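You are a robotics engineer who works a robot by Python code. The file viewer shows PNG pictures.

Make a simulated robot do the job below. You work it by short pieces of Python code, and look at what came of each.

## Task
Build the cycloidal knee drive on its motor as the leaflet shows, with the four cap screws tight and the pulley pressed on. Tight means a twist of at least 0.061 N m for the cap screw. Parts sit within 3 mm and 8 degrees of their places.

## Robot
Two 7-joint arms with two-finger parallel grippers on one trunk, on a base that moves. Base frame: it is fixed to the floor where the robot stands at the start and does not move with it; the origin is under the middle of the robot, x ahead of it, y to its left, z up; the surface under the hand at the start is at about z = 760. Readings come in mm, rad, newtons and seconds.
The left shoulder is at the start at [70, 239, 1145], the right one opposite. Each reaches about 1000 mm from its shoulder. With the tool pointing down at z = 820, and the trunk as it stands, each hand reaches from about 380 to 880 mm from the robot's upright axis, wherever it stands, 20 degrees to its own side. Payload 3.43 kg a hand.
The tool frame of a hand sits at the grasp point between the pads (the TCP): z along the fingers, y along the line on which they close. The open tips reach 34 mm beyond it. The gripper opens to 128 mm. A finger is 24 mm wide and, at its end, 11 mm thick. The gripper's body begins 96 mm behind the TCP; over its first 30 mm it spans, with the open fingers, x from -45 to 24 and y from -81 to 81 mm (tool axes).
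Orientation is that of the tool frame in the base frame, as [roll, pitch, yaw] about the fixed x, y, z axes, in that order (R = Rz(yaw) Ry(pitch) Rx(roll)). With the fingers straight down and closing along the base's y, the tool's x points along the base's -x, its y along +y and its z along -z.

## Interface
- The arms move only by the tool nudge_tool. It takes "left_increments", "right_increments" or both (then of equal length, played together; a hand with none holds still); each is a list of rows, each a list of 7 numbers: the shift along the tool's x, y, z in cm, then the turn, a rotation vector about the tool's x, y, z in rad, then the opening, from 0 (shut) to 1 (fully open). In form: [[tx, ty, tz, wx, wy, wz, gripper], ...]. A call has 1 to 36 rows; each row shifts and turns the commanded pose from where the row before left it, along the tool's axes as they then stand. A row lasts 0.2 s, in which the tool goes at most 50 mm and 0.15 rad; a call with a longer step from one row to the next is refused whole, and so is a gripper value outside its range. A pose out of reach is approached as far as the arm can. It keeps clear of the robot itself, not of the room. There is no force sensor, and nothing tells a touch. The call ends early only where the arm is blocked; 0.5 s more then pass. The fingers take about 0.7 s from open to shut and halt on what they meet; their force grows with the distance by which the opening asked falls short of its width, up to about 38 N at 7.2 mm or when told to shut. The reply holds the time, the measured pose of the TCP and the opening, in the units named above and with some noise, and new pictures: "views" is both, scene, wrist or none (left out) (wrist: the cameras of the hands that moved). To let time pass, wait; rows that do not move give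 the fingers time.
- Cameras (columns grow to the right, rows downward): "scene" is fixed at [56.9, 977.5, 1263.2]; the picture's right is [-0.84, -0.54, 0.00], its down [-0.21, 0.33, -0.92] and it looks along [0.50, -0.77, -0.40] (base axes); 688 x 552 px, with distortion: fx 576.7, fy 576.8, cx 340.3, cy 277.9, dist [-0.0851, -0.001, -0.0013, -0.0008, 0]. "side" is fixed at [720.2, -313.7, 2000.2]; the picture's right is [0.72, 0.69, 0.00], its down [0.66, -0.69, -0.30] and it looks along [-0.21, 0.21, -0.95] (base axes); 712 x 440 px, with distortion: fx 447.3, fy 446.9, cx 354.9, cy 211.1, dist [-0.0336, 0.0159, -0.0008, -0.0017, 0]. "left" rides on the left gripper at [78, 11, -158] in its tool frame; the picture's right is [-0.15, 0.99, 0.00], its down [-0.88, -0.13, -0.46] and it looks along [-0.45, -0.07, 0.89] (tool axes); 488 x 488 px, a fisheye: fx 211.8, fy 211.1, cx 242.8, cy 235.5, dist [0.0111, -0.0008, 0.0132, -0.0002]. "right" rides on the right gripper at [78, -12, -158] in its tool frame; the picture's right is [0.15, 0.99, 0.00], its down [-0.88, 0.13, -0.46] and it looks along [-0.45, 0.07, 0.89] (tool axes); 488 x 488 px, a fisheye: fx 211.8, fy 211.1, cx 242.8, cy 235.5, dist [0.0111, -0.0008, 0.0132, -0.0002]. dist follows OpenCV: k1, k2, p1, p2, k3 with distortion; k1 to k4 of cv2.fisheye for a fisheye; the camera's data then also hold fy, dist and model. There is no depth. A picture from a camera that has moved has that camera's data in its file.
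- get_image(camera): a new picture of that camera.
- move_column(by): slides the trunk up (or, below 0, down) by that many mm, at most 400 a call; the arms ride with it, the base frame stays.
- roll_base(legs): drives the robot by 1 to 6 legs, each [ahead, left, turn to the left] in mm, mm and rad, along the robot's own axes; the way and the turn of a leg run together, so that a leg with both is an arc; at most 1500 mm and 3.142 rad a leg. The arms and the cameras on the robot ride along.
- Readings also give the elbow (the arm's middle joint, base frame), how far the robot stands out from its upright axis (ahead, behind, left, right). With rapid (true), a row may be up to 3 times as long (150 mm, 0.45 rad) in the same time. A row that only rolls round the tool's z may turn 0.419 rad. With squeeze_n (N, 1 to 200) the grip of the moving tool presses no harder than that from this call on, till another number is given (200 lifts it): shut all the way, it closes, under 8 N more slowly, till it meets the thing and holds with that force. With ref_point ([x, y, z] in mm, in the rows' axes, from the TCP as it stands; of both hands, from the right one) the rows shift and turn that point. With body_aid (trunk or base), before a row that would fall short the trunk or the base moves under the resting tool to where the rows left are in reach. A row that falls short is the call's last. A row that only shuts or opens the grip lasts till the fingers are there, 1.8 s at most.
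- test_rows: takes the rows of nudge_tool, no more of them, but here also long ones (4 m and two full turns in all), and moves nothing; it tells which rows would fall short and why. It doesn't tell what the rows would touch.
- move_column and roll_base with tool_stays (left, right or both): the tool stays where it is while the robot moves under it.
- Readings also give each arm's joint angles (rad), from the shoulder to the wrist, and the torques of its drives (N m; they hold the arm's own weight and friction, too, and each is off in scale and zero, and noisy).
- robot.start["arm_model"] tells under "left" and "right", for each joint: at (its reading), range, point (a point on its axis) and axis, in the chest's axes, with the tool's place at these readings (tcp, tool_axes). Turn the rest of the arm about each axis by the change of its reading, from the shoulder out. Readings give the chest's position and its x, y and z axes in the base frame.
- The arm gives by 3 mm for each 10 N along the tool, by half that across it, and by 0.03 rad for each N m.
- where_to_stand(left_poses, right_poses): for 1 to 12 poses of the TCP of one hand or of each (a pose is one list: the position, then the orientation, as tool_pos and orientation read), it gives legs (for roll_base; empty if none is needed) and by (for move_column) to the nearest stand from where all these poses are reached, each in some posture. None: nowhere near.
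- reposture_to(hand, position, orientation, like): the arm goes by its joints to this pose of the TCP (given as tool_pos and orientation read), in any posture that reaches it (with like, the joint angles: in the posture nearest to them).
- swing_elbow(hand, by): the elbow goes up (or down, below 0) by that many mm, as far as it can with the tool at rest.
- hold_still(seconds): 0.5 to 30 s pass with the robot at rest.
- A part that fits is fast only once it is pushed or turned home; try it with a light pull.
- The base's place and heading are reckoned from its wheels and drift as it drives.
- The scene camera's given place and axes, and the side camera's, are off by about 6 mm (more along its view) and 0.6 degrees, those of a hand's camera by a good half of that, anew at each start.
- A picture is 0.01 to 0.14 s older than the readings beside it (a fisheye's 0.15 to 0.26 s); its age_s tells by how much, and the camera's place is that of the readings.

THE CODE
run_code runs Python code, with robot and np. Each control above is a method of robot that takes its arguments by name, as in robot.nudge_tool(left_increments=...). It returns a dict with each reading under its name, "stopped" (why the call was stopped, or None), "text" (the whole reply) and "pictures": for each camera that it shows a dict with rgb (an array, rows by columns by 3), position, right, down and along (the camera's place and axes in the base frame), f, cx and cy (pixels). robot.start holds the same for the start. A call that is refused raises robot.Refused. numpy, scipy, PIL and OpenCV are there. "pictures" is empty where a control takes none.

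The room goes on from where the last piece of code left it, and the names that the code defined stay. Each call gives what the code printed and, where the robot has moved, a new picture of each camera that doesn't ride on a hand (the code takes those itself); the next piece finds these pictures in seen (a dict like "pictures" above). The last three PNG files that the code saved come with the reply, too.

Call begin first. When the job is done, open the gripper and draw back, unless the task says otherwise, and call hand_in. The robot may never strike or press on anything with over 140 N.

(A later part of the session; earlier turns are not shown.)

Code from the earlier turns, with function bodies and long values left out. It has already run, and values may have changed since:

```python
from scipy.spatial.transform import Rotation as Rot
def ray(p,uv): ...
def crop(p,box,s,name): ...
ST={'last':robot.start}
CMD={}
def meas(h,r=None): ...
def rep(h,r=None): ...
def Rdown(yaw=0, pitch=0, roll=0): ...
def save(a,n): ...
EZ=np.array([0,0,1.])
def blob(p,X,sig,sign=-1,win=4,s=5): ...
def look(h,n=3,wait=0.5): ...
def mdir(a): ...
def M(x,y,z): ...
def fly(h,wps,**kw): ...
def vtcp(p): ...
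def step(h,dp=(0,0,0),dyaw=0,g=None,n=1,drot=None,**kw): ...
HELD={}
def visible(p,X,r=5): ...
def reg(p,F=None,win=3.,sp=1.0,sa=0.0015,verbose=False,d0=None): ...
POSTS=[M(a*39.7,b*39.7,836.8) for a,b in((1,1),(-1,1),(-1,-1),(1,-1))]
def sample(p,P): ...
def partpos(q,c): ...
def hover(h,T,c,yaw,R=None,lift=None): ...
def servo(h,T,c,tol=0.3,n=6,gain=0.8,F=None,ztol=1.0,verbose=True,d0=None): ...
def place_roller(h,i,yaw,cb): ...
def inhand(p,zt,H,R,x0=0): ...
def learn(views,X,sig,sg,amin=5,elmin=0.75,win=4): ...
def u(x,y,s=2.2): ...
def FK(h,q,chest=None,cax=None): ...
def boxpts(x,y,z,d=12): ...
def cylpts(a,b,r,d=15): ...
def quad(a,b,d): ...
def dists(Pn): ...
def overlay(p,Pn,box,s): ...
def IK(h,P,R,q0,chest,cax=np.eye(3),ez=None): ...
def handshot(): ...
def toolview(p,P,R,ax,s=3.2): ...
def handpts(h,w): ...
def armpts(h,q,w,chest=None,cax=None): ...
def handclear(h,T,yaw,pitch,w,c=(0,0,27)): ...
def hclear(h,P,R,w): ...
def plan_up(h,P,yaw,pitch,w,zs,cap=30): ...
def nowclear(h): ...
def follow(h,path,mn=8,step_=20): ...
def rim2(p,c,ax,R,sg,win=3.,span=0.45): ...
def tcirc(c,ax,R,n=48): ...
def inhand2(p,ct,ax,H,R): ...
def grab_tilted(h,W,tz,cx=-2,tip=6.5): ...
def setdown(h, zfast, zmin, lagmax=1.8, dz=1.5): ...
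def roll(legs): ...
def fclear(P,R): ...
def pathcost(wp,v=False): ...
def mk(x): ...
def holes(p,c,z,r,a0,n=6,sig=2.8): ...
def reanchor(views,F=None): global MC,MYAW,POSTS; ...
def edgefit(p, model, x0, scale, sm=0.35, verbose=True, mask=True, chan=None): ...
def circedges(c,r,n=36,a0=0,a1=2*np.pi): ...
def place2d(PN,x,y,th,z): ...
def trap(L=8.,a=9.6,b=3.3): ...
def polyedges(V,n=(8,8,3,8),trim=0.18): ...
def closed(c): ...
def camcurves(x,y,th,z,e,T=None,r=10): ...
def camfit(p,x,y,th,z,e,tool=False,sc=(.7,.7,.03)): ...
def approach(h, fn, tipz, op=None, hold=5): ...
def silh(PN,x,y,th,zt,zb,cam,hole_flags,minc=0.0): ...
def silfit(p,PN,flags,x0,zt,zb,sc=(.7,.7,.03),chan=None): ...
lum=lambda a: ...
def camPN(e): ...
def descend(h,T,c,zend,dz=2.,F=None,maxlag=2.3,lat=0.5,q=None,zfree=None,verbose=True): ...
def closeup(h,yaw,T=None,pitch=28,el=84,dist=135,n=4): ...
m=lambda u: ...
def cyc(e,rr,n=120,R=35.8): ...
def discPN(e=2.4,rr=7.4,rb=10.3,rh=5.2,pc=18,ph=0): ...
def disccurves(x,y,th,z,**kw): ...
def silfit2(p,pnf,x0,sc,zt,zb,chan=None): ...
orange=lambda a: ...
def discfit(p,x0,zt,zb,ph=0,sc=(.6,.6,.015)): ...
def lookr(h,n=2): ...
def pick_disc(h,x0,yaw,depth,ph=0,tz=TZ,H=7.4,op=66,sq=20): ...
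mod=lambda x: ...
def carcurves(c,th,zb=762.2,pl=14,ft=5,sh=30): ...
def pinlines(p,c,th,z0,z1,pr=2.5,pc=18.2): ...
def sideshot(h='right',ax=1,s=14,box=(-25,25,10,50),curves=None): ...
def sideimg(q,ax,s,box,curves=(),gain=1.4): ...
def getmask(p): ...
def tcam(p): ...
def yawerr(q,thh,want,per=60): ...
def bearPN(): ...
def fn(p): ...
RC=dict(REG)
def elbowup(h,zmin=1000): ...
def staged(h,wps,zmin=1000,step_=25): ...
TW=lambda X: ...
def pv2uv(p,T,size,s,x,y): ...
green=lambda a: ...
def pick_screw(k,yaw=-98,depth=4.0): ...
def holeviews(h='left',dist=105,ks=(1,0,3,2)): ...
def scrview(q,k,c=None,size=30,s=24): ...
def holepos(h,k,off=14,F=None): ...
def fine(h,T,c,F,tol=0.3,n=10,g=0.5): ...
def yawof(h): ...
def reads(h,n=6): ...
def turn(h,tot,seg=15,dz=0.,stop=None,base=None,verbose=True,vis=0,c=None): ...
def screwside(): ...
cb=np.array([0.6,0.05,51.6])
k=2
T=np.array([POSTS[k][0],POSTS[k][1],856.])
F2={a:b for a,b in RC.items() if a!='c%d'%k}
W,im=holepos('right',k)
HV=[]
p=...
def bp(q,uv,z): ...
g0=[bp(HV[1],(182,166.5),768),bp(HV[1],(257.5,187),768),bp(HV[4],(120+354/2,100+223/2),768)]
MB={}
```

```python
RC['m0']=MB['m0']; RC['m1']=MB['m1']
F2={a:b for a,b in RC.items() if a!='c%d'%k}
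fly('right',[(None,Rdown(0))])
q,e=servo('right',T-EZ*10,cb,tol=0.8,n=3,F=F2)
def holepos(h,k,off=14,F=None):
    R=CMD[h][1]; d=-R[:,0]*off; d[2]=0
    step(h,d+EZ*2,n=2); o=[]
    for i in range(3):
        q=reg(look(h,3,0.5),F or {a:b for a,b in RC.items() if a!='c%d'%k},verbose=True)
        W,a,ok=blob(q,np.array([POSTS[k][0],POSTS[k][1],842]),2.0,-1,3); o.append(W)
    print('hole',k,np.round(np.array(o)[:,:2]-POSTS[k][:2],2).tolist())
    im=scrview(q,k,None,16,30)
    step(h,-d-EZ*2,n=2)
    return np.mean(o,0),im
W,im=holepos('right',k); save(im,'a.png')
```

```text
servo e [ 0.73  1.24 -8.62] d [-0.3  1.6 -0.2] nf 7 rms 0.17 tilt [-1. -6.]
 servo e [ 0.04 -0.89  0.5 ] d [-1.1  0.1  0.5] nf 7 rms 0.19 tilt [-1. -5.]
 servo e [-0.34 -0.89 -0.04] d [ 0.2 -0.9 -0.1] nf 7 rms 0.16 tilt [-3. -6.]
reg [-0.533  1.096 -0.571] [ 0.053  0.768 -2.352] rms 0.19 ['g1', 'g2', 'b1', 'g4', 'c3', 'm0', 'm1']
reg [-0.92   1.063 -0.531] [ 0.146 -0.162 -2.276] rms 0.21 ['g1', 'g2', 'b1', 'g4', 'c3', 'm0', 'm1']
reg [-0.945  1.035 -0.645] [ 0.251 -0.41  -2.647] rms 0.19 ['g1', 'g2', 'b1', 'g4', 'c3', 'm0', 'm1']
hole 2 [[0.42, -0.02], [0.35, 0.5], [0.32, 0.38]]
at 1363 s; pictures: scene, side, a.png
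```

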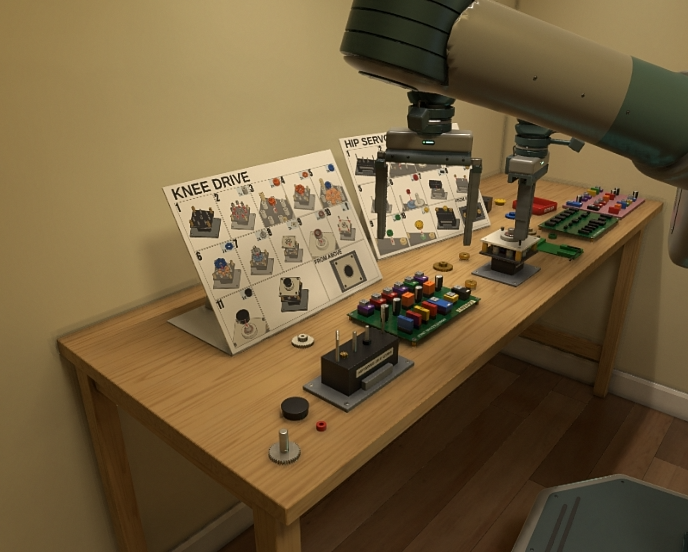

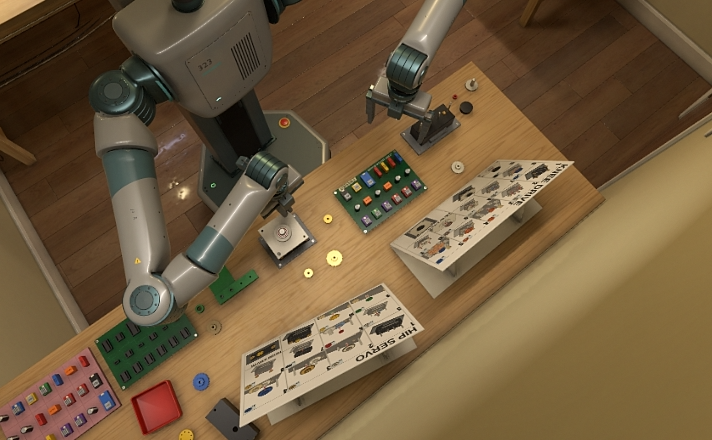

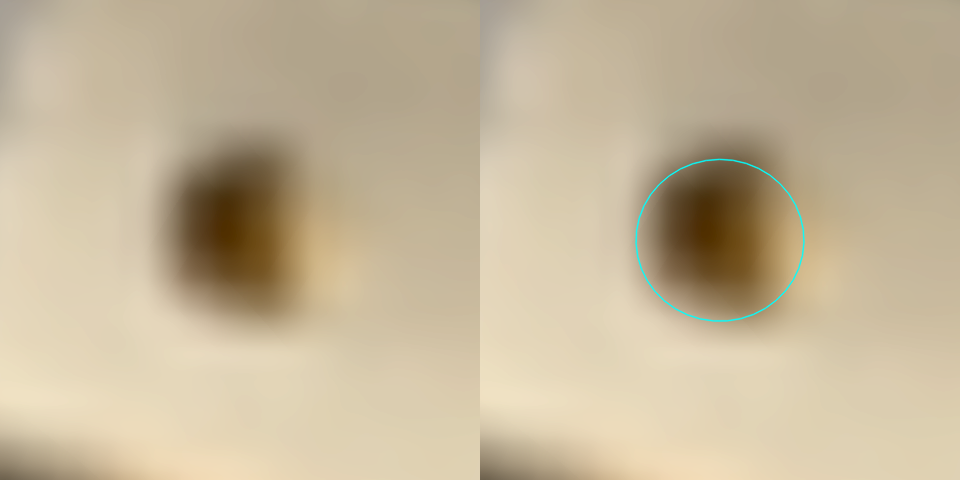

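```python
T=np.array([POSTS[k][0]+0.1,POSTS[k][1]-0.35,844.])
q,e=fine('right',T,cb,F2)
X,q,bl=descend('right',T,cb,826,dz=1.5,F=F2,maxlag=1.9,lat=0.4,q=q,zfree=836)
print(X,bl)
save(scrview(q,k,cb,30,16),'a.png')
```

```text
e [-0.29 -0.22 -2.82] 7
  e [ 0.42  0.03 -0.2 ] 7
  e [0.09 0.23 0.74] 6
 z 842.3 lag 0.5 0.5 e [-0.6  0.4] nf 6 tq [-0.2 -0.9 -0.3  0.4 -0.  -0.1  0. ]
 z 840.9 lag 0.6 -0.5 e [-0.6 -0.1] nf 6 tq [ 0.1  0.1 -0.3 -0.1 -0.1 -0.1 -0. ]
 z 840.0 lag 1.3 1.2 e [-0.5  0.4] nf 6 tq [-0.3 -0.  -0.3 -0.2 -0.  -0.1 -0. ]
 z 838.7 lag 1.4 0.2 e [0.  0.1] nf 5 tq [ 0.   0.3  0.   0.3 -0.  -0.1 -0. ]
 z 837.4 lag 1.6 1.5 e [-0.1  0.7] nf 5 tq [-0.3  0.2 -0.3  0.1 -0.1 -0.1 -0.1]
 z 835.7 lag 1.5 1.9 e [-0.3  0.4] nf 5 tq [-0.6 -0.1 -0.9  0.7  0.   0.2 -0. ]
 z 834.6 lag 1.8 1.0 e [-0.2 -0.3] nf 5 tq [-0.3  0.3 -0.5  0.  -0.   0.2 -0. ]
 z 833.2 lag 2.0 0.2 e [-0.2  0.2] nf 5 tq [-0.3  0.5 -0.8  0.  -0.   0.2 -0. ]
 z 831.2 lag 1.4 -0.2 e [-0.3  0.2] nf 5 tq [-0.   0.1 -0.6  0.1 -0.   0.3  0. ]
 z 829.7 lag 1.5 1.1 e [-0.4 -0.2] nf 5 tq [-0.5  0.2 -0.6 -0.  -0.   0.2 -0. ]
 z 829.1 lag 2.3 2.6 e [-0.6 -0.5] nf 5 tq [-2.3  0.1 -2.1 -0.2 -0.   0.3 -0. ]
[ 348.973 -189.842  829.054] True
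at 1371 s; pictures: scene, side, a.png
```

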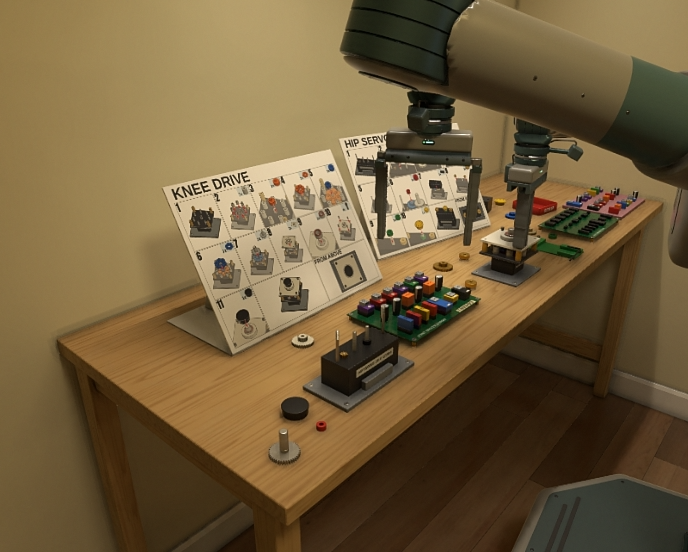

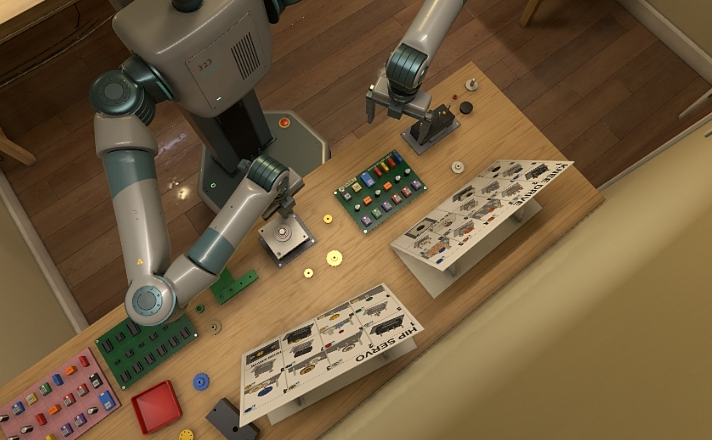

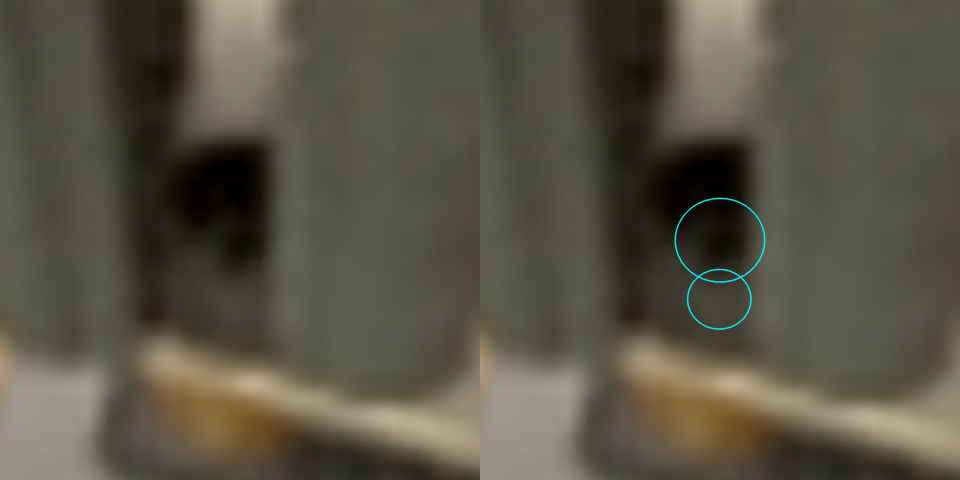

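```python
def turn(h,tot,seg=15,dz=0.,stop=None,verbose=True,vis=0,c=None,qmax=2.85):
    L=[]; n=int(round(abs(tot)/seg)); s=np.sign(tot)*seg; cx=np.zeros(3) if c is None else np.array([c[0],c[1],0.])
    for i in range(n):
        if ST['last'][h+'_joint angles'][6]-np.radians(s)>qmax and s<0: break
        R0=CMD[h][1]; R1=Rot.from_euler('z',s,degrees=True).as_matrix()@R0
        r=step(h,(R0-R1)@cx+EZ*dz,dyaw=s); t=np.array(r[h+'_joint torques']); P,R=meas(h); qq=r[h+'_joint angles']
        ye=np.degrees(Rot.from_matrix(R@CMD[h][1].T).as_rotvec()[2])
        L.append((yawof(h),t[6],P[2],ye,r[h+'_grip_width']))
        ex=''
        if vis and (i+1)%vis==0:
            q=reg(look(h,1,0),RC)
            if q is not None: ex=str(partpos(q,c).round(1))+' nf%d'%q['nf']
        if verbose: print(' yaw %.0f q7 %.2f'%(yawof(h),qq[6]),'tq',t[[0,2,4,5,6]].round(2),'P',P.round(1),'lag %.1f'%(P[2]-CMD[h][0][2]),'ye %.2f'%ye,'w',r[h+'_grip_width'],ex)
        if stop is not None and t[6]>stop: return np.array(L),True
    return np.array(L),False
RC.pop('c2',None)
L,st=turn('right',-255,15,0,stop=0.4,vis=4,c=cb)
```

```text
yaw -15 q7 -1.16 tq [27.44 10.02  0.47  0.5   0.24] P [ 348.6 -190.7  878.3] lag 2.6 ye 0.07 w 7.1 
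 yaw -30 q7 -0.90 tq [26.08  9.67  0.72 -0.04  0.26] P [ 348.5 -190.8  878.3] lag 2.6 ye 0.23 w 7.1 
 yaw -45 q7 -0.64 tq [26.61  9.89  0.5   0.25  0.22] P [ 348.4 -190.9  878.2] lag 2.5 ye 0.10 w 7.1 
 yaw -60 q7 -0.37 tq [26.66 10.14  0.59  0.    0.25] P [ 348.2 -190.8  878.2] lag 2.5 ye 0.09 w 7.1 [ 348.8 -189.4  829. ] nf7
 yaw -75 q7 -0.12 tq [27.18 10.03  0.38  0.42  0.26] P [ 348.2 -190.9  878.2] lag 2.5 ye 0.20 w 7.1 
 yaw -90 q7 0.15 tq [25.62  8.97  1.01  0.21  0.25] P [ 346.9 -190.9  877.5] lag 1.8 ye 0.24 w 7.1 
 yaw -105 q7 0.41 tq [27.75  8.87  0.92  0.66  0.23] P [ 346.9 -190.9  877.5] lag 1.8 ye 0.12 w 7.1 
 yaw -120 q7 0.68 tq [25.52  8.99  1.01  0.2   0.21] P [ 346.6 -191.   877.5] lag 1.8 ye 0.10 w 7.1 [ 348.4 -189.2  828.3] nf7
 yaw -135 q7 0.95 tq [27.22  8.5   1.17  0.2   0.23] P [ 346.5 -190.8  877.4] lag 1.7 ye -0.08 w 7.0 
 yaw -150 q7 1.20 tq [26.7  10.13  0.58  0.04  0.25] P [ 346.6 -190.6  877.3] lag 1.6 ye 0.08 w 7.1 
 yaw -165 q7 1.47 tq [27.23  8.88  1.05 -0.08  0.27] P [ 346.5 -190.7  877.3] lag 1.6 ye -0.22 w 7.0 
 yaw 180 q7 1.73 tq [25.99  9.92  0.86 -0.99  0.21] P [ 348.  -189.1  876.3] lag 0.6 ye -0.06 w 7.0 [ 348.2 -190.7  828. ] nf8
 yaw 165 q7 1.99 tq [27.6   9.44  0.7  -0.17  0.23] P [ 348.1 -188.8  876.3] lag 0.6 ye -0.01 w 7.0 
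 yaw 150 q7 2.26 tq [26.84  8.97  0.79 -0.7   0.27] P [ 348.  -188.7  876.2] lag 0.5 ye -0.08 w 6.9 
 yaw 135 q7 2.52 tq [25.83  9.93  0.85 -0.76  0.25] P [ 348.  -188.6  876.2] lag 0.5 ye -0.09 w 6.7 
 yaw 120 q7 2.78 tq [25.37  9.68  0.85 -0.89  0.25] P [ 348.3 -188.7  877.1] lag 1.4 ye 0.07 w 6.7 [ 348.3 -189.7  828.1] nf7
at 1388 s; pictures: scene, side
```

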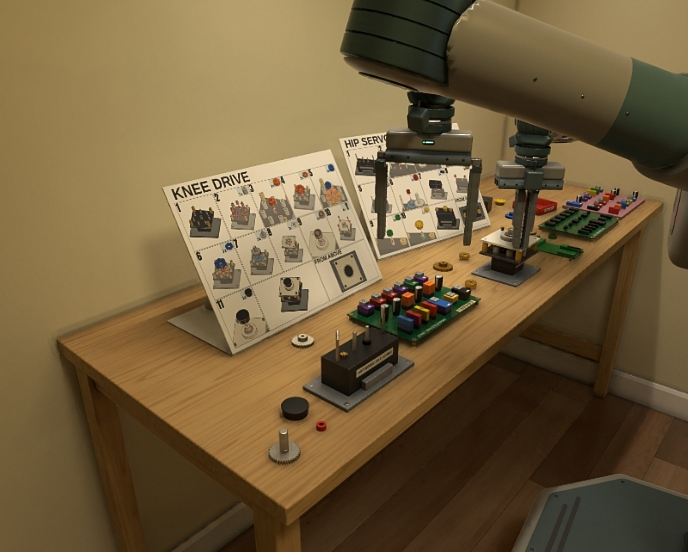

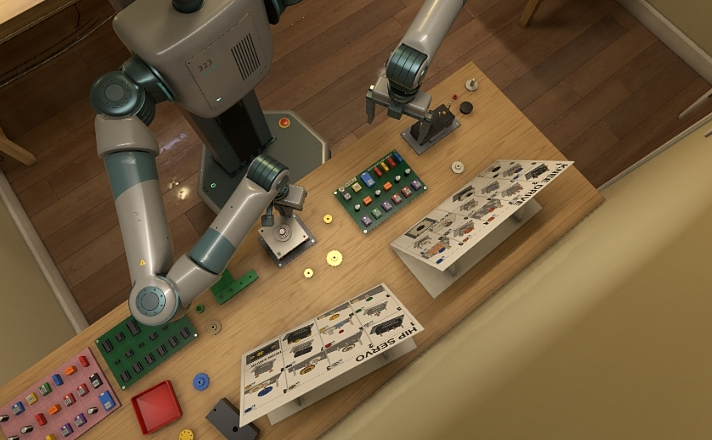

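```python
def letgo_next(kn):
    step('right',(0,0,1.2)); step('right',g=0.16); step('right'); HELD['right']=[]
    step('right',(0,0,40),n=4)
    P0=CMD['right'][0]
    fly('right',[(P0+EZ*30,Rdown(-180)),((385,-400,945),Rdown(-98))])
    return pick_screw(kn)
p2=letgo_next(2)
S1,S2=screwside()
save(np.hstack([sideimg(S1,1,18,(-15,15,25,55)),sideimg(S2,0,18,(-15,15,25,55))]),'a.png')
```

```text
screw [ 377.5 -437.7] [ -0.5  -0.2 -35.4]
 screw [ 377.3 -436.4] [-0.5  0.7 -4.7]
 screw [ 378.  -436.4] [ 0.3  0.2 -0.2]
w 7.1
cam in tool [119.827  -1.86   43.042]
cam in tool [  2.158 119.586  44.032]
at 1434 s; pictures: scene, side, a.png
```

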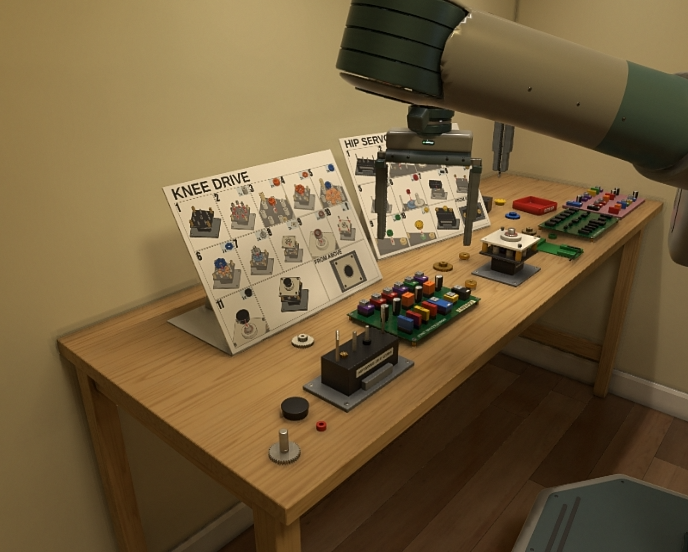

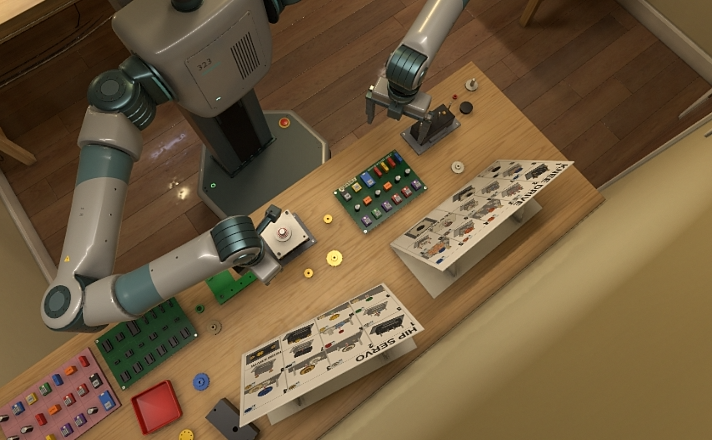

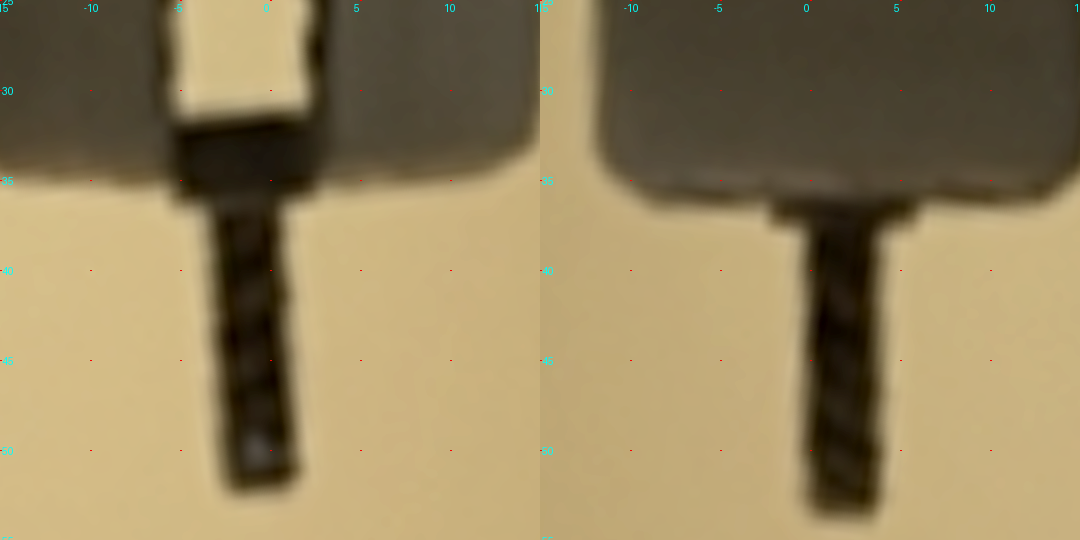

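```python
cb=np.array([0.4,1.35,52.4]); HELD['right']=[((0,0),4,31,53)]
k=1
u=np.array([0,0.06,1.]); u/=np.linalg.norm(u)
ax=np.cross(u,EZ); Rt=Rdown(0)@Rot.from_rotvec(ax/np.linalg.norm(ax)*np.arcsin(np.linalg.norm(ax))).as_matrix(); print(Rt@u)
T=np.array([POSTS[k][0],POSTS[k][1],858.])
hover('right',T,cb,0,R=Rt,lift=980)
F2={a:b for a,b in RC.items() if a!='c%d'%k}
q,e=servo('right',T,cb,tol=0.7,n=3,F=F2)
q,e=servo('right',T-EZ*12,cb,tol=1,n=2,F=F2)
print('screw axis',vtcp(q)[1]@u)
W,im=holepos('right',k); save(im,'a.png')
p=look('right',2); crop(p,(120,100,370,350),4,'b.png'); rep('right')
```

```text
[ 0. -0. -1.]
 servo e [ 0.96  0.5  -2.84] d [-1.5 -0.8 -0.4] nf 7 rms 0.27 tilt [ -1. -60.]
 servo e [ 0.11  0.06 -0.12] d [-1.2 -0.4  0.5] nf 6 rms 0.15 tilt [  1. -59.]
 servo e [  0.09   0.17 -12.01] d [-1.3 -0.5  0.3] nf 7 rms 0.23 tilt [  1. -60.]
 servo e [0.21 0.8  0.01] d [-1.9 -0.3  0.4] nf 7 rms 0.24 tilt [ -1. -59.]
screw axis [-0.001  0.001 -1.   ]
reg [-0.405  2.089 -0.245] [-0.847  0.756 -1.911] rms 0.08 ['g1', 'g2', 'b1', 'b2', 'g4', 'c3']
reg [-0.525  2.107 -0.028] [-0.644  0.22  -2.065] rms 0.06 ['g1', 'g2', 'b1', 'b2', 'g4', 'c3']
reg [-0.449  2.075 -0.152] [-0.606  0.844 -1.974] rms 0.08 ['g1', 'g2', 'b1', 'b2', 'g4', 'c3']
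hole 1 [[-0.85, 0.3], [0.02, 0.26], [-0.05, 0.32]]
right t 1446.5 pos [ 427.7 -199.9  895. ] err [-0.5 -0.3 -0.5] aerr [-0.001  0.001  0.002] w 7.1 q [1.492, 0.621, -1.525, 2.142, -1.632, 1.665, -1.628]
at 1446 s; pictures: scene, side, a.png, b.png
```

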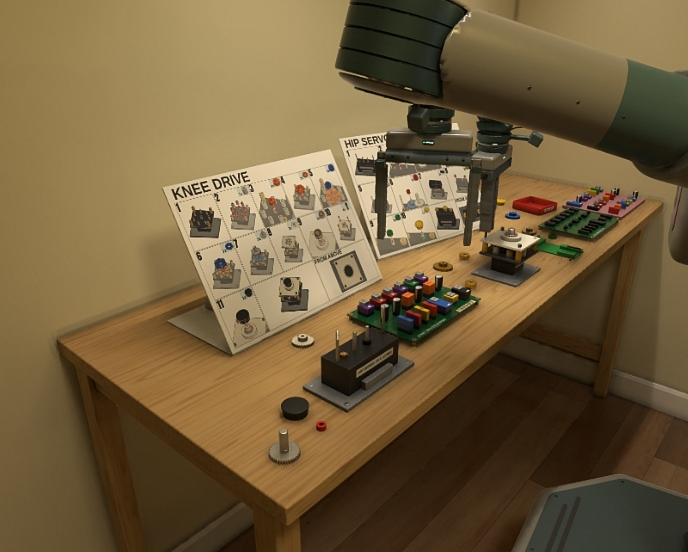

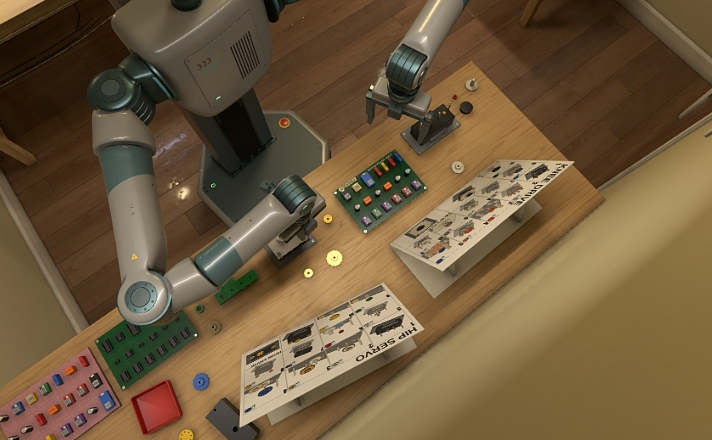

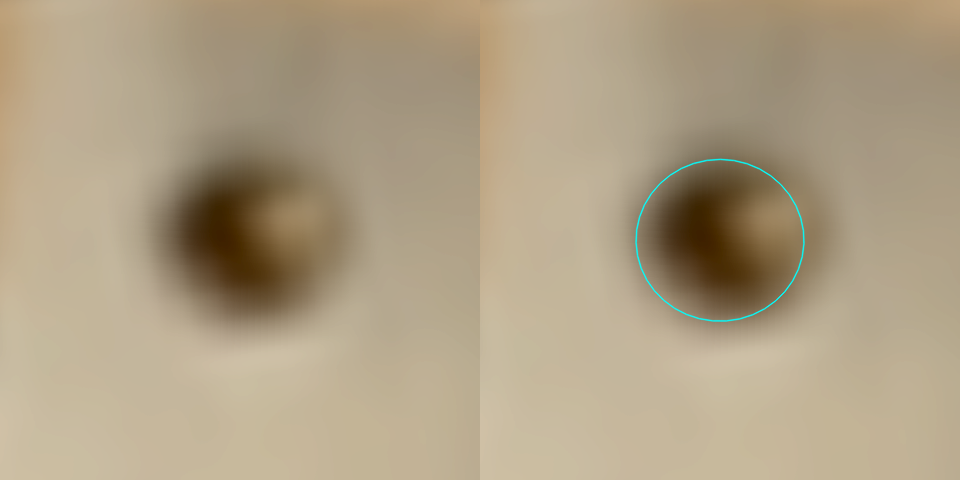

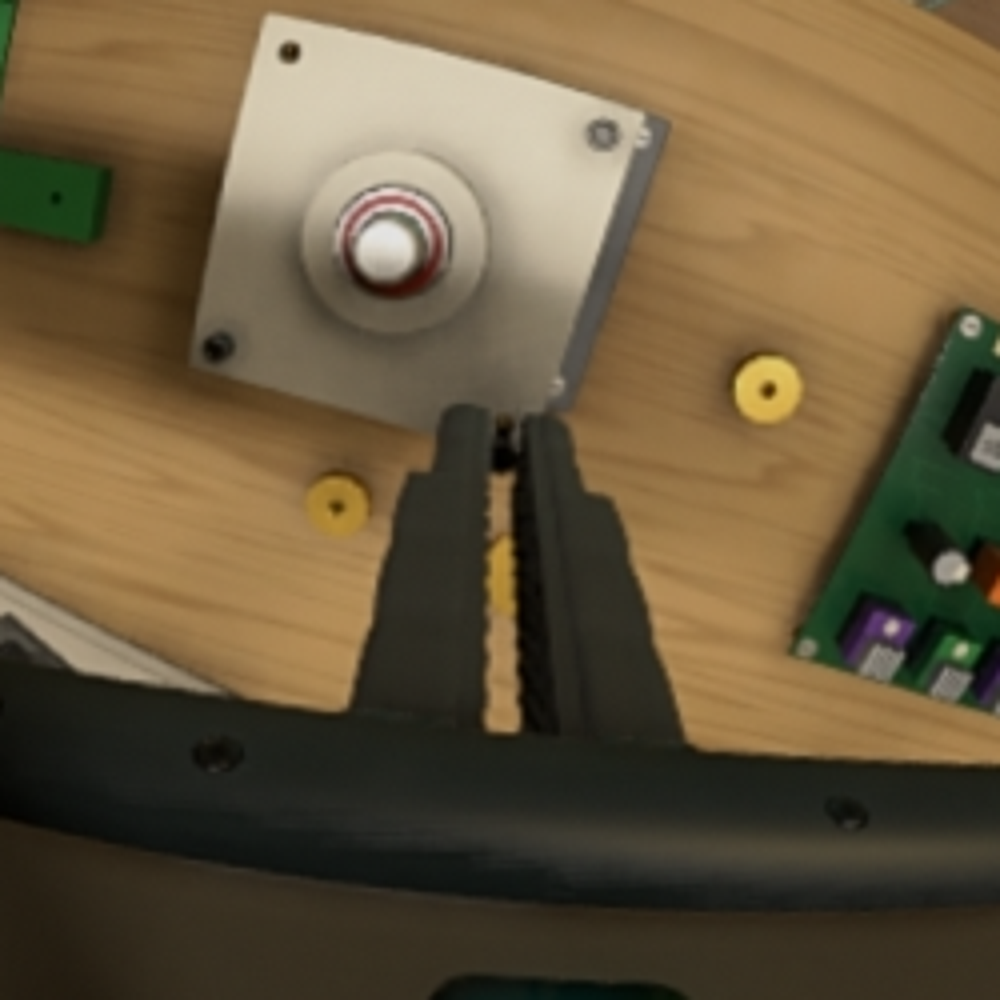

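```python
T=np.array([POSTS[k][0]+0.0,POSTS[k][1]-0.3,844.])
q,e=fine('right',T,cb,F2)
X,q,bl=descend('right',T,cb,826,dz=1.5,F=F2,maxlag=1.9,lat=0.4,q=q,zfree=836)
print(X,bl)
save(scrview(q,k,cb,30,16),'a.png')
```

```text
e [-0.58 -0.41 -1.66] 6
  e [-0.01  0.73 -1.23] 6
  e [ 0.44 -0.07  0.07] 6
  e [ 0.4  -0.22  0.27] 6
  e [-0.47 -0.01 -0.17] 6
  e [-0.49  0.01 -0.14] 6
  e [-0.48 -0.06 -0.12] 6
  e [-0.59  0.35  0.52] 6
  e [-0.36 -0.04  0.17] 7
  e [-0.05 -0.83  0.4 ] 7
 z 843.6 lag 1.5 1.2 e [ 0.1 -0.8] nf 7 tq [-1.   0.3 -0.5  0.5 -0.  -0.   0. ]
 z 842.5 lag 1.9 0.6 e [0.8 0.3] nf 6 tq [-1.   0.6 -0.3  0.2 -0.  -0.1  0. ]
 z 840.9 lag 1.8 0.2 e [0.6 0.8] nf 6 tq [-1.1  0.6 -0.2 -0.  -0.1 -0.1 -0. ]
 z 839.1 lag 1.5 0.7 e [0.6 0.6] nf 6 tq [-0.9 -0.1 -0.4  0.5 -0.  -0.   0. ]
 z 838.1 lag 2.0 -0.3 e [ 0.3 -0. ] nf 6 tq [-1.  -0.1 -0.2  0.4 -0.  -0.1 -0. ]
 z 836.3 lag 1.7 1.3 e [-0.   0.3] nf 6 tq [-1.6  0.9 -0.7 -0.3 -0.2  0.1 -0. ]
 z 834.4 lag 1.3 -0.1 e [-0.1 -0.5] nf 6 tq [-1.   0.7 -0.7 -0.3 -0.2  0.2 -0. ]
 z 833.7 lag 2.1 1.2 e [0.1 0.4] nf 7 tq [-1.   0.8 -0.7  0.  -0.2  0.2 -0. ]
 z 830.7 lag 0.6 -1.4 e [0.1 0.1] nf 7 tq [ 0.7  1.1 -0.5  0.2 -0.1  0.3  0. ]
 z 830.7 lag 2.1 0.5 e [0.2 0.1] nf 7 tq [-1.3  1.4 -0.2 -0.3 -0.3  0.4 -0. ]
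 z 829.5 lag 2.4 2.0 e [ 0.5 -0.7] nf 6 tq [-3.   0.2 -1.6 -0.5 -0.3  0.4  0. ]
[ 426.273 -201.657  829.531] True
at 1460 s; pictures: scene, side, a.png
```

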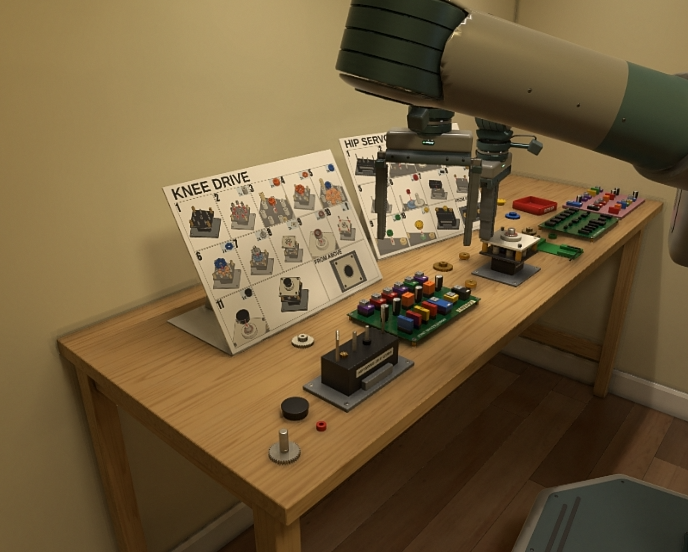

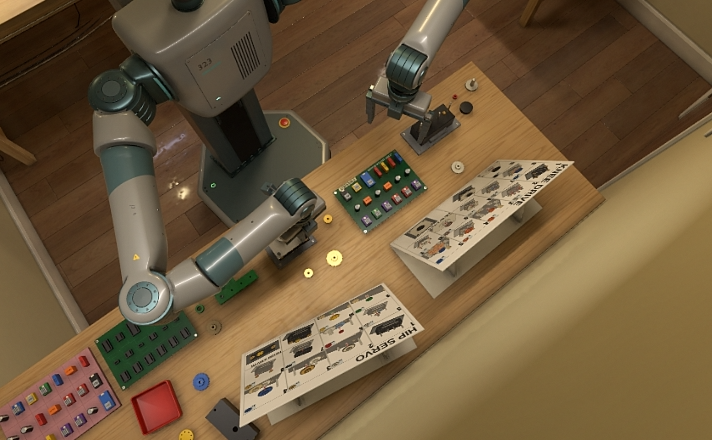

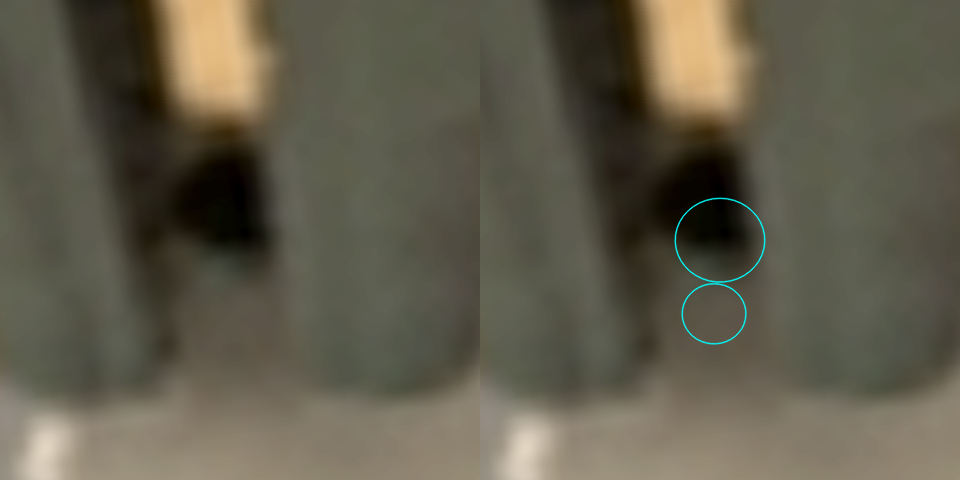

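```python
RC.pop('c1',None)
step('right',(0,0,2.0)); step('right',g=0.16); step('right'); HELD['right']=[]
step('right',(0,0,40),n=4)
p=look('right',3); q=reg(p,RC); save(scrview(q,1,None,30,16),'b.png')
P0=CMD['right'][0]
fly('right',[(P0+EZ*30,Rdown(-30)),((385,-430,945),Rdown(-98))])
p2=pick_screw(3)
S1,S2=screwside()
save(np.hstack([sideimg(S1,1,18,(-15,15,25,55)),sideimg(S2,0,18,(-15,15,25,55))]),'a.png')
```

```text
screw [ 373.6 -467. ] [ -1.   -1.4 -35.4]
 screw [ 372.2 -467.8] [-0.1  0.5 -4.8]
 screw [ 373.7 -466.5] [-0.5  0.1 -0.2]
w 7.1
cam in tool [119.678  -4.263  44.103]
cam in tool [  1.46  119.176  47.062]
at 1509 s; pictures: scene, side, b.png, a.png
```

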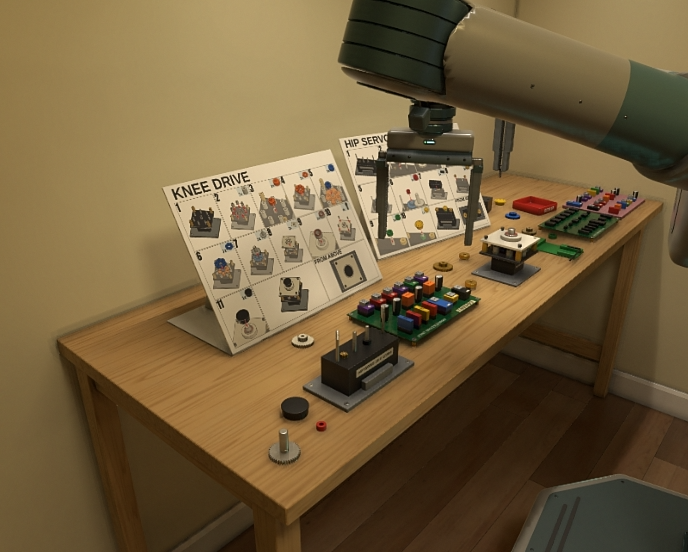

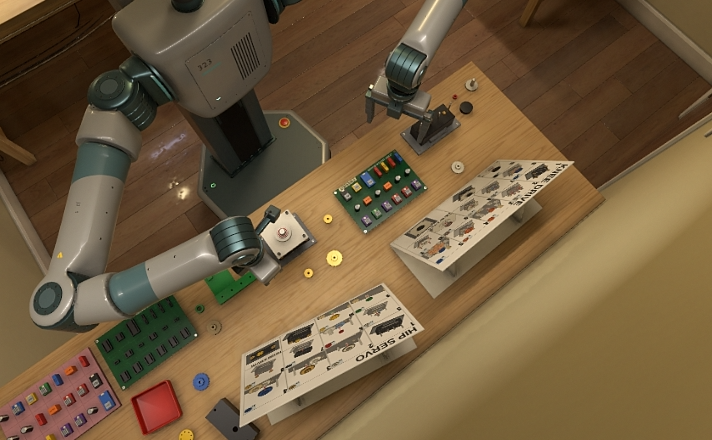

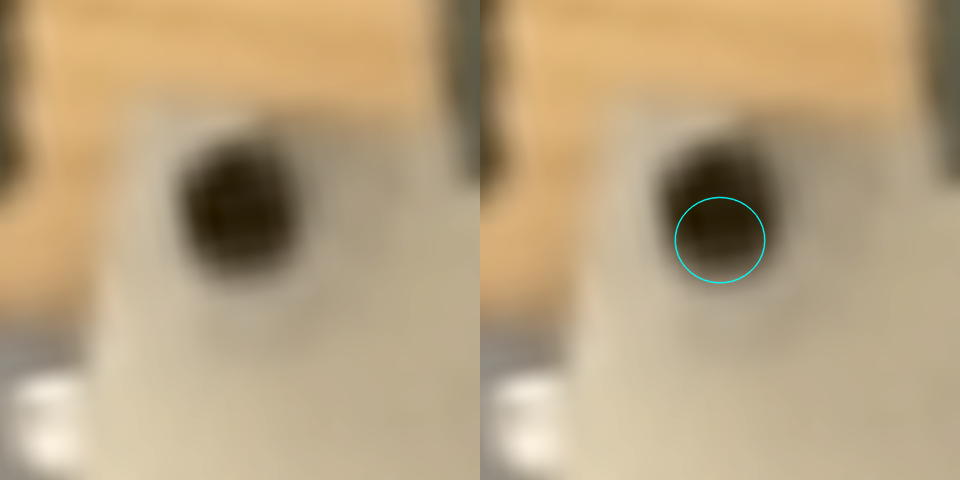

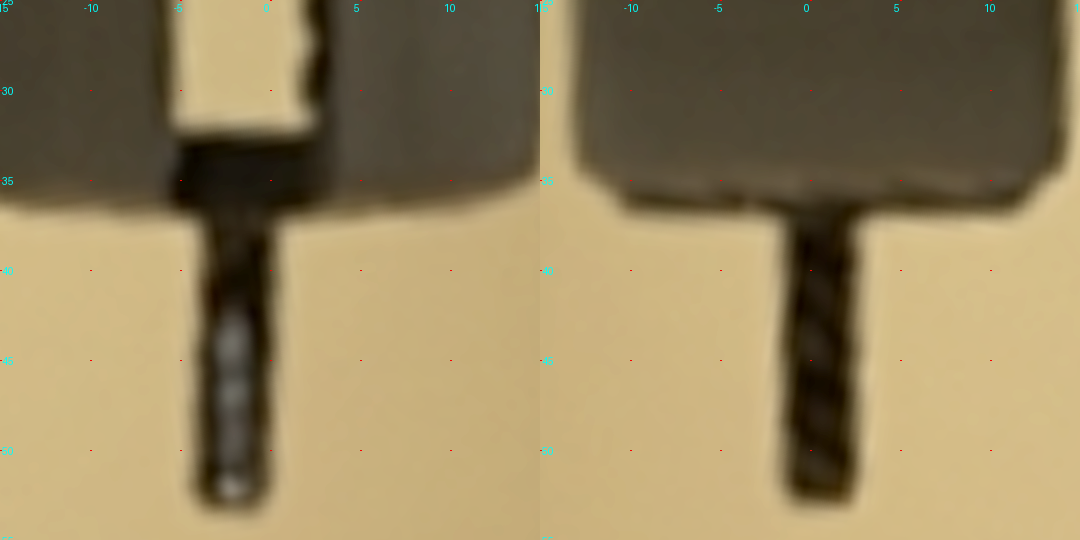

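```python
cb=np.array([0.35,-0.35,51.9]); HELD['right']=[((0,0),4,31,53)]
k=3
u=np.array([0,-0.018,1.]); u/=np.linalg.norm(u)
ax=np.cross(u,EZ); Rt=Rdown(-70)@Rot.from_rotvec(ax).as_matrix(); print(Rt@u)
T=np.array([POSTS[k][0],POSTS[k][1],858.])
hover('right',T,cb,0,R=Rt,lift=980)
F2={a:b for a,b in RC.items() if a!='c%d'%k}
q,e=servo('right',T,cb,tol=0.7,n=3,F=F2)
q,e=servo('right',T-EZ*12,cb,tol=1,n=2,F=F2)
print('screw axis',vtcp(q)[1]@u)
W,im=holepos('right',k); save(im,'a.png')
p=look('right',2); crop(p,(120,100,370,350),4,'b.png'); rep('right')
```

```text
[-0. -0. -1.]
 servo e [-1.6   0.22 -0.64] d [-0.   1.2 -0.9] nf 7 rms 0.16 tilt [ 6. 11.]
 servo e [-0.32 -0.68 -0.4 ] d [ 0.2 -1.   0.6] nf 7 rms 0.17 tilt [ 6. 13.]
 servo e [ 1.01 -0.84 -0.59] d [-0.3  0.1  0.4] nf 7 rms 0.13 tilt [ 7. 10.]
 servo e [  0.95  -0.76 -12.56] d [-0.3  0.   0.4] nf 7 rms 0.1 tilt [ 7. 10.]
 servo e [ 0.25  0.65 -0.51] d [-1.2  1.2  1. ] nf 7 rms 0.13 tilt [ 6. 10.]
screw axis [-0.011  0.004 -1.   ]
reg [-0.334 -0.599 -0.085] [1.554 0.826 1.877] rms 0.2 ['g1', 'g2', 'b1', 'g3', 'b2', 'm0', 'm1']
reg [-0.364 -0.585 -0.049] [1.617 0.763 1.954] rms 0.19 ['g1', 'g2', 'b1', 'g3', 'b2', 'm0', 'm1']
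reg [-0.444 -0.474  0.024] [1.218 0.621 1.77 ] rms 0.19 ['g1', 'g2', 'b1', 'g3', 'b2', 'm0', 'm1']
hole 3 [[1.15, -0.52], [1.11, -0.46], [0.96, -0.46]]
right t 1520.6 pos [ 336.9 -269.   895.8] err [ 1.7  1.1 -0.7] aerr [0.003 0.009 0.001] w 7.1 q [1.442, 0.885, -1.452, 2.475, -1.618, 1.637, -0.34]
at 1521 s; pictures: scene, side, a.png, b.png
```

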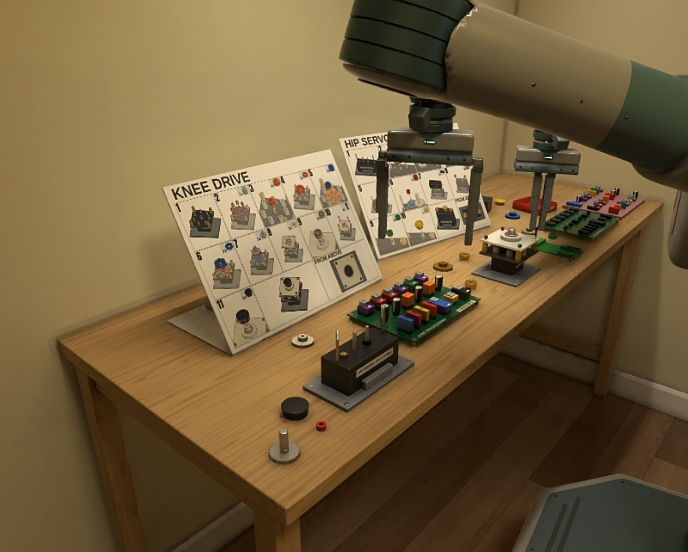

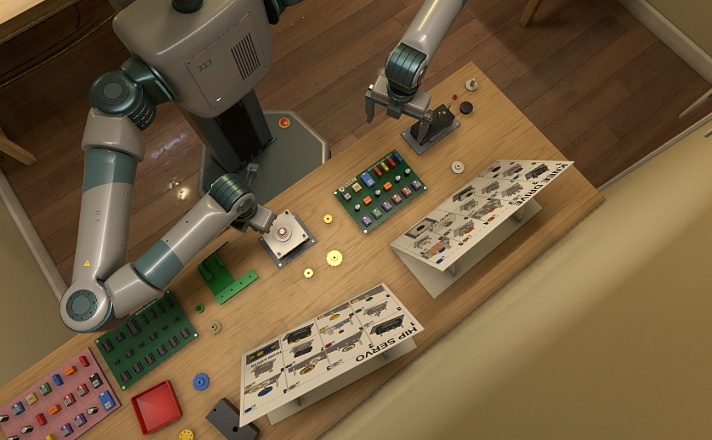

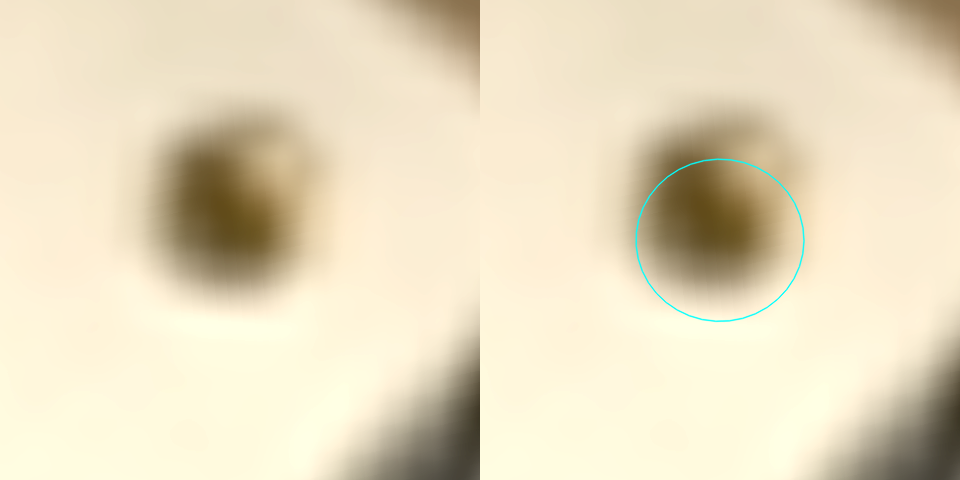

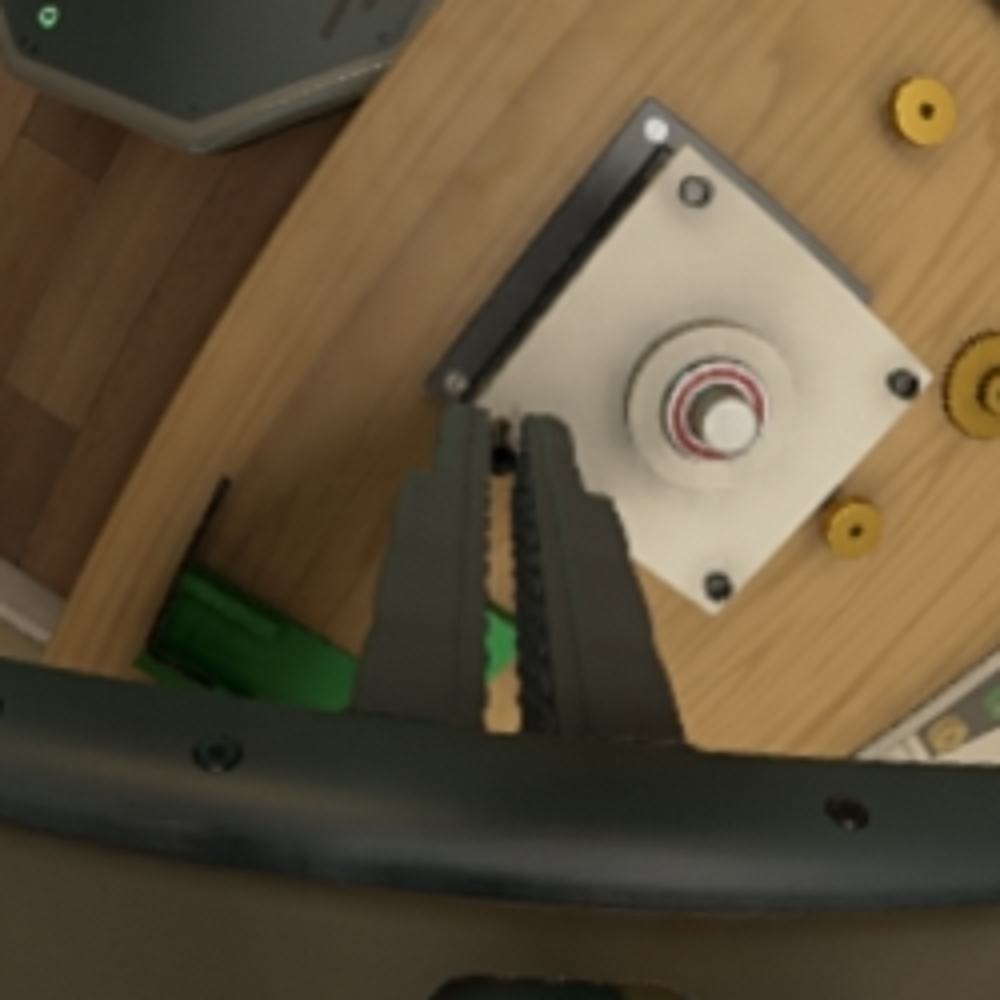

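```python
T=np.array([POSTS[k][0]+0.6,POSTS[k][1]-0.7,844.5])
q,e=fine('right',T,cb,F2)
X,q,bl=descend('right',T,cb,826,dz=1.5,F=F2,maxlag=2.1,lat=0.4,q=q,zfree=836)
print(X,bl)
save(scrview(q,k,cb,30,16),'a.png')
```

```text
e [ 0.77 -0.3  -2.  ] 7
  e [-0.76 -0.33  0.59] 7
  e [ 0.21 -0.28 -0.02] 7
  e [ 0.4  -0.32 -0.26] 7
  e [ 0.26  0.55 -0.03] 7
  e [ 0.43  0.47 -0.03] 7
  e [-0.35 -0.17  0.52] 7
  e [-0.33 -0.15  0.41] 7
  e [ 0.07  0.37 -0.48] 7
  e [ 0.57  0.02 -0.73] 7
 z 844.8 lag 1.0 -0.2 e [ 0.1 -0.7] nf 7 tq [-0.8  0.1 -0.2  0.  -0.1 -0.1 -0. ]
 z 842.0 lag -0.2 -0.3 e [-0.5  0.3] nf 7 tq [-1.   0.7 -0.   0.3 -0.   0.   0. ]
 z 841.2 lag 0.5 -0.6 e [0.  0.1] nf 6 tq [-1.2  0.2 -0.2  0.5 -0.1 -0.1  0. ]
 z 840.0 lag 0.8 -1.9 e [ 0.9 -0. ] nf 6 tq [-0.9  0.7 -0.2  0.  -0.1 -0.1 -0. ]
 z 837.9 lag 0.2 -1.7 e [0.  0.2] nf 6 tq [-1.   0.9 -0.2 -0.  -0.1 -0.1 -0. ]
 z 837.1 lag 0.9 -0.6 e [-0.   0.5] nf 6 tq [-1.   0.2 -0.4 -0.2 -0.1  0.1  0. ]
 z 836.5 lag 1.7 -1.1 e [-0.3  0.1] nf 6 tq [-0.3  0.3  0.3 -0.5 -0.3  0.  -0. ]
 z 834.5 lag 1.3 0.6 e [ 0.2 -0.7] nf 6 tq [-0.6  1.1  0.1  0.2 -0.3  0.  -0. ]
 z 833.5 lag 1.8 0.2 e [ 0.4 -0.5] nf 6 tq [-1.   0.7 -0.4  0.8 -0.1 -0.1 -0. ]
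 z 831.5 lag 1.3 -0.8 e [0.4 0.1] nf 6 tq [-1.1  0.2 -0.2  0.9 -0.1 -0.1  0. ]
 z 829.8 lag 1.1 -0.2 e [ 1.  -0.7] nf 6 tq [-1.1  1.   0.  -1.  -0.4  0.  -0. ]
 z 829.9 lag 2.7 1.3 e [ 0.9 -0.6] nf 6 tq [-2.1  1.1 -0.5 -1.3 -0.5 -0.1 -0.1]
 z 829.8 lag 3.8 2.5 e [ 1.  -0.8] nf 6 tq [-5.3 -0.4 -2.8 -0.9 -0.5 -0.6  0. ]
[ 335.856 -268.394  829.818] True
at 1536 s; pictures: scene, side, a.png
```

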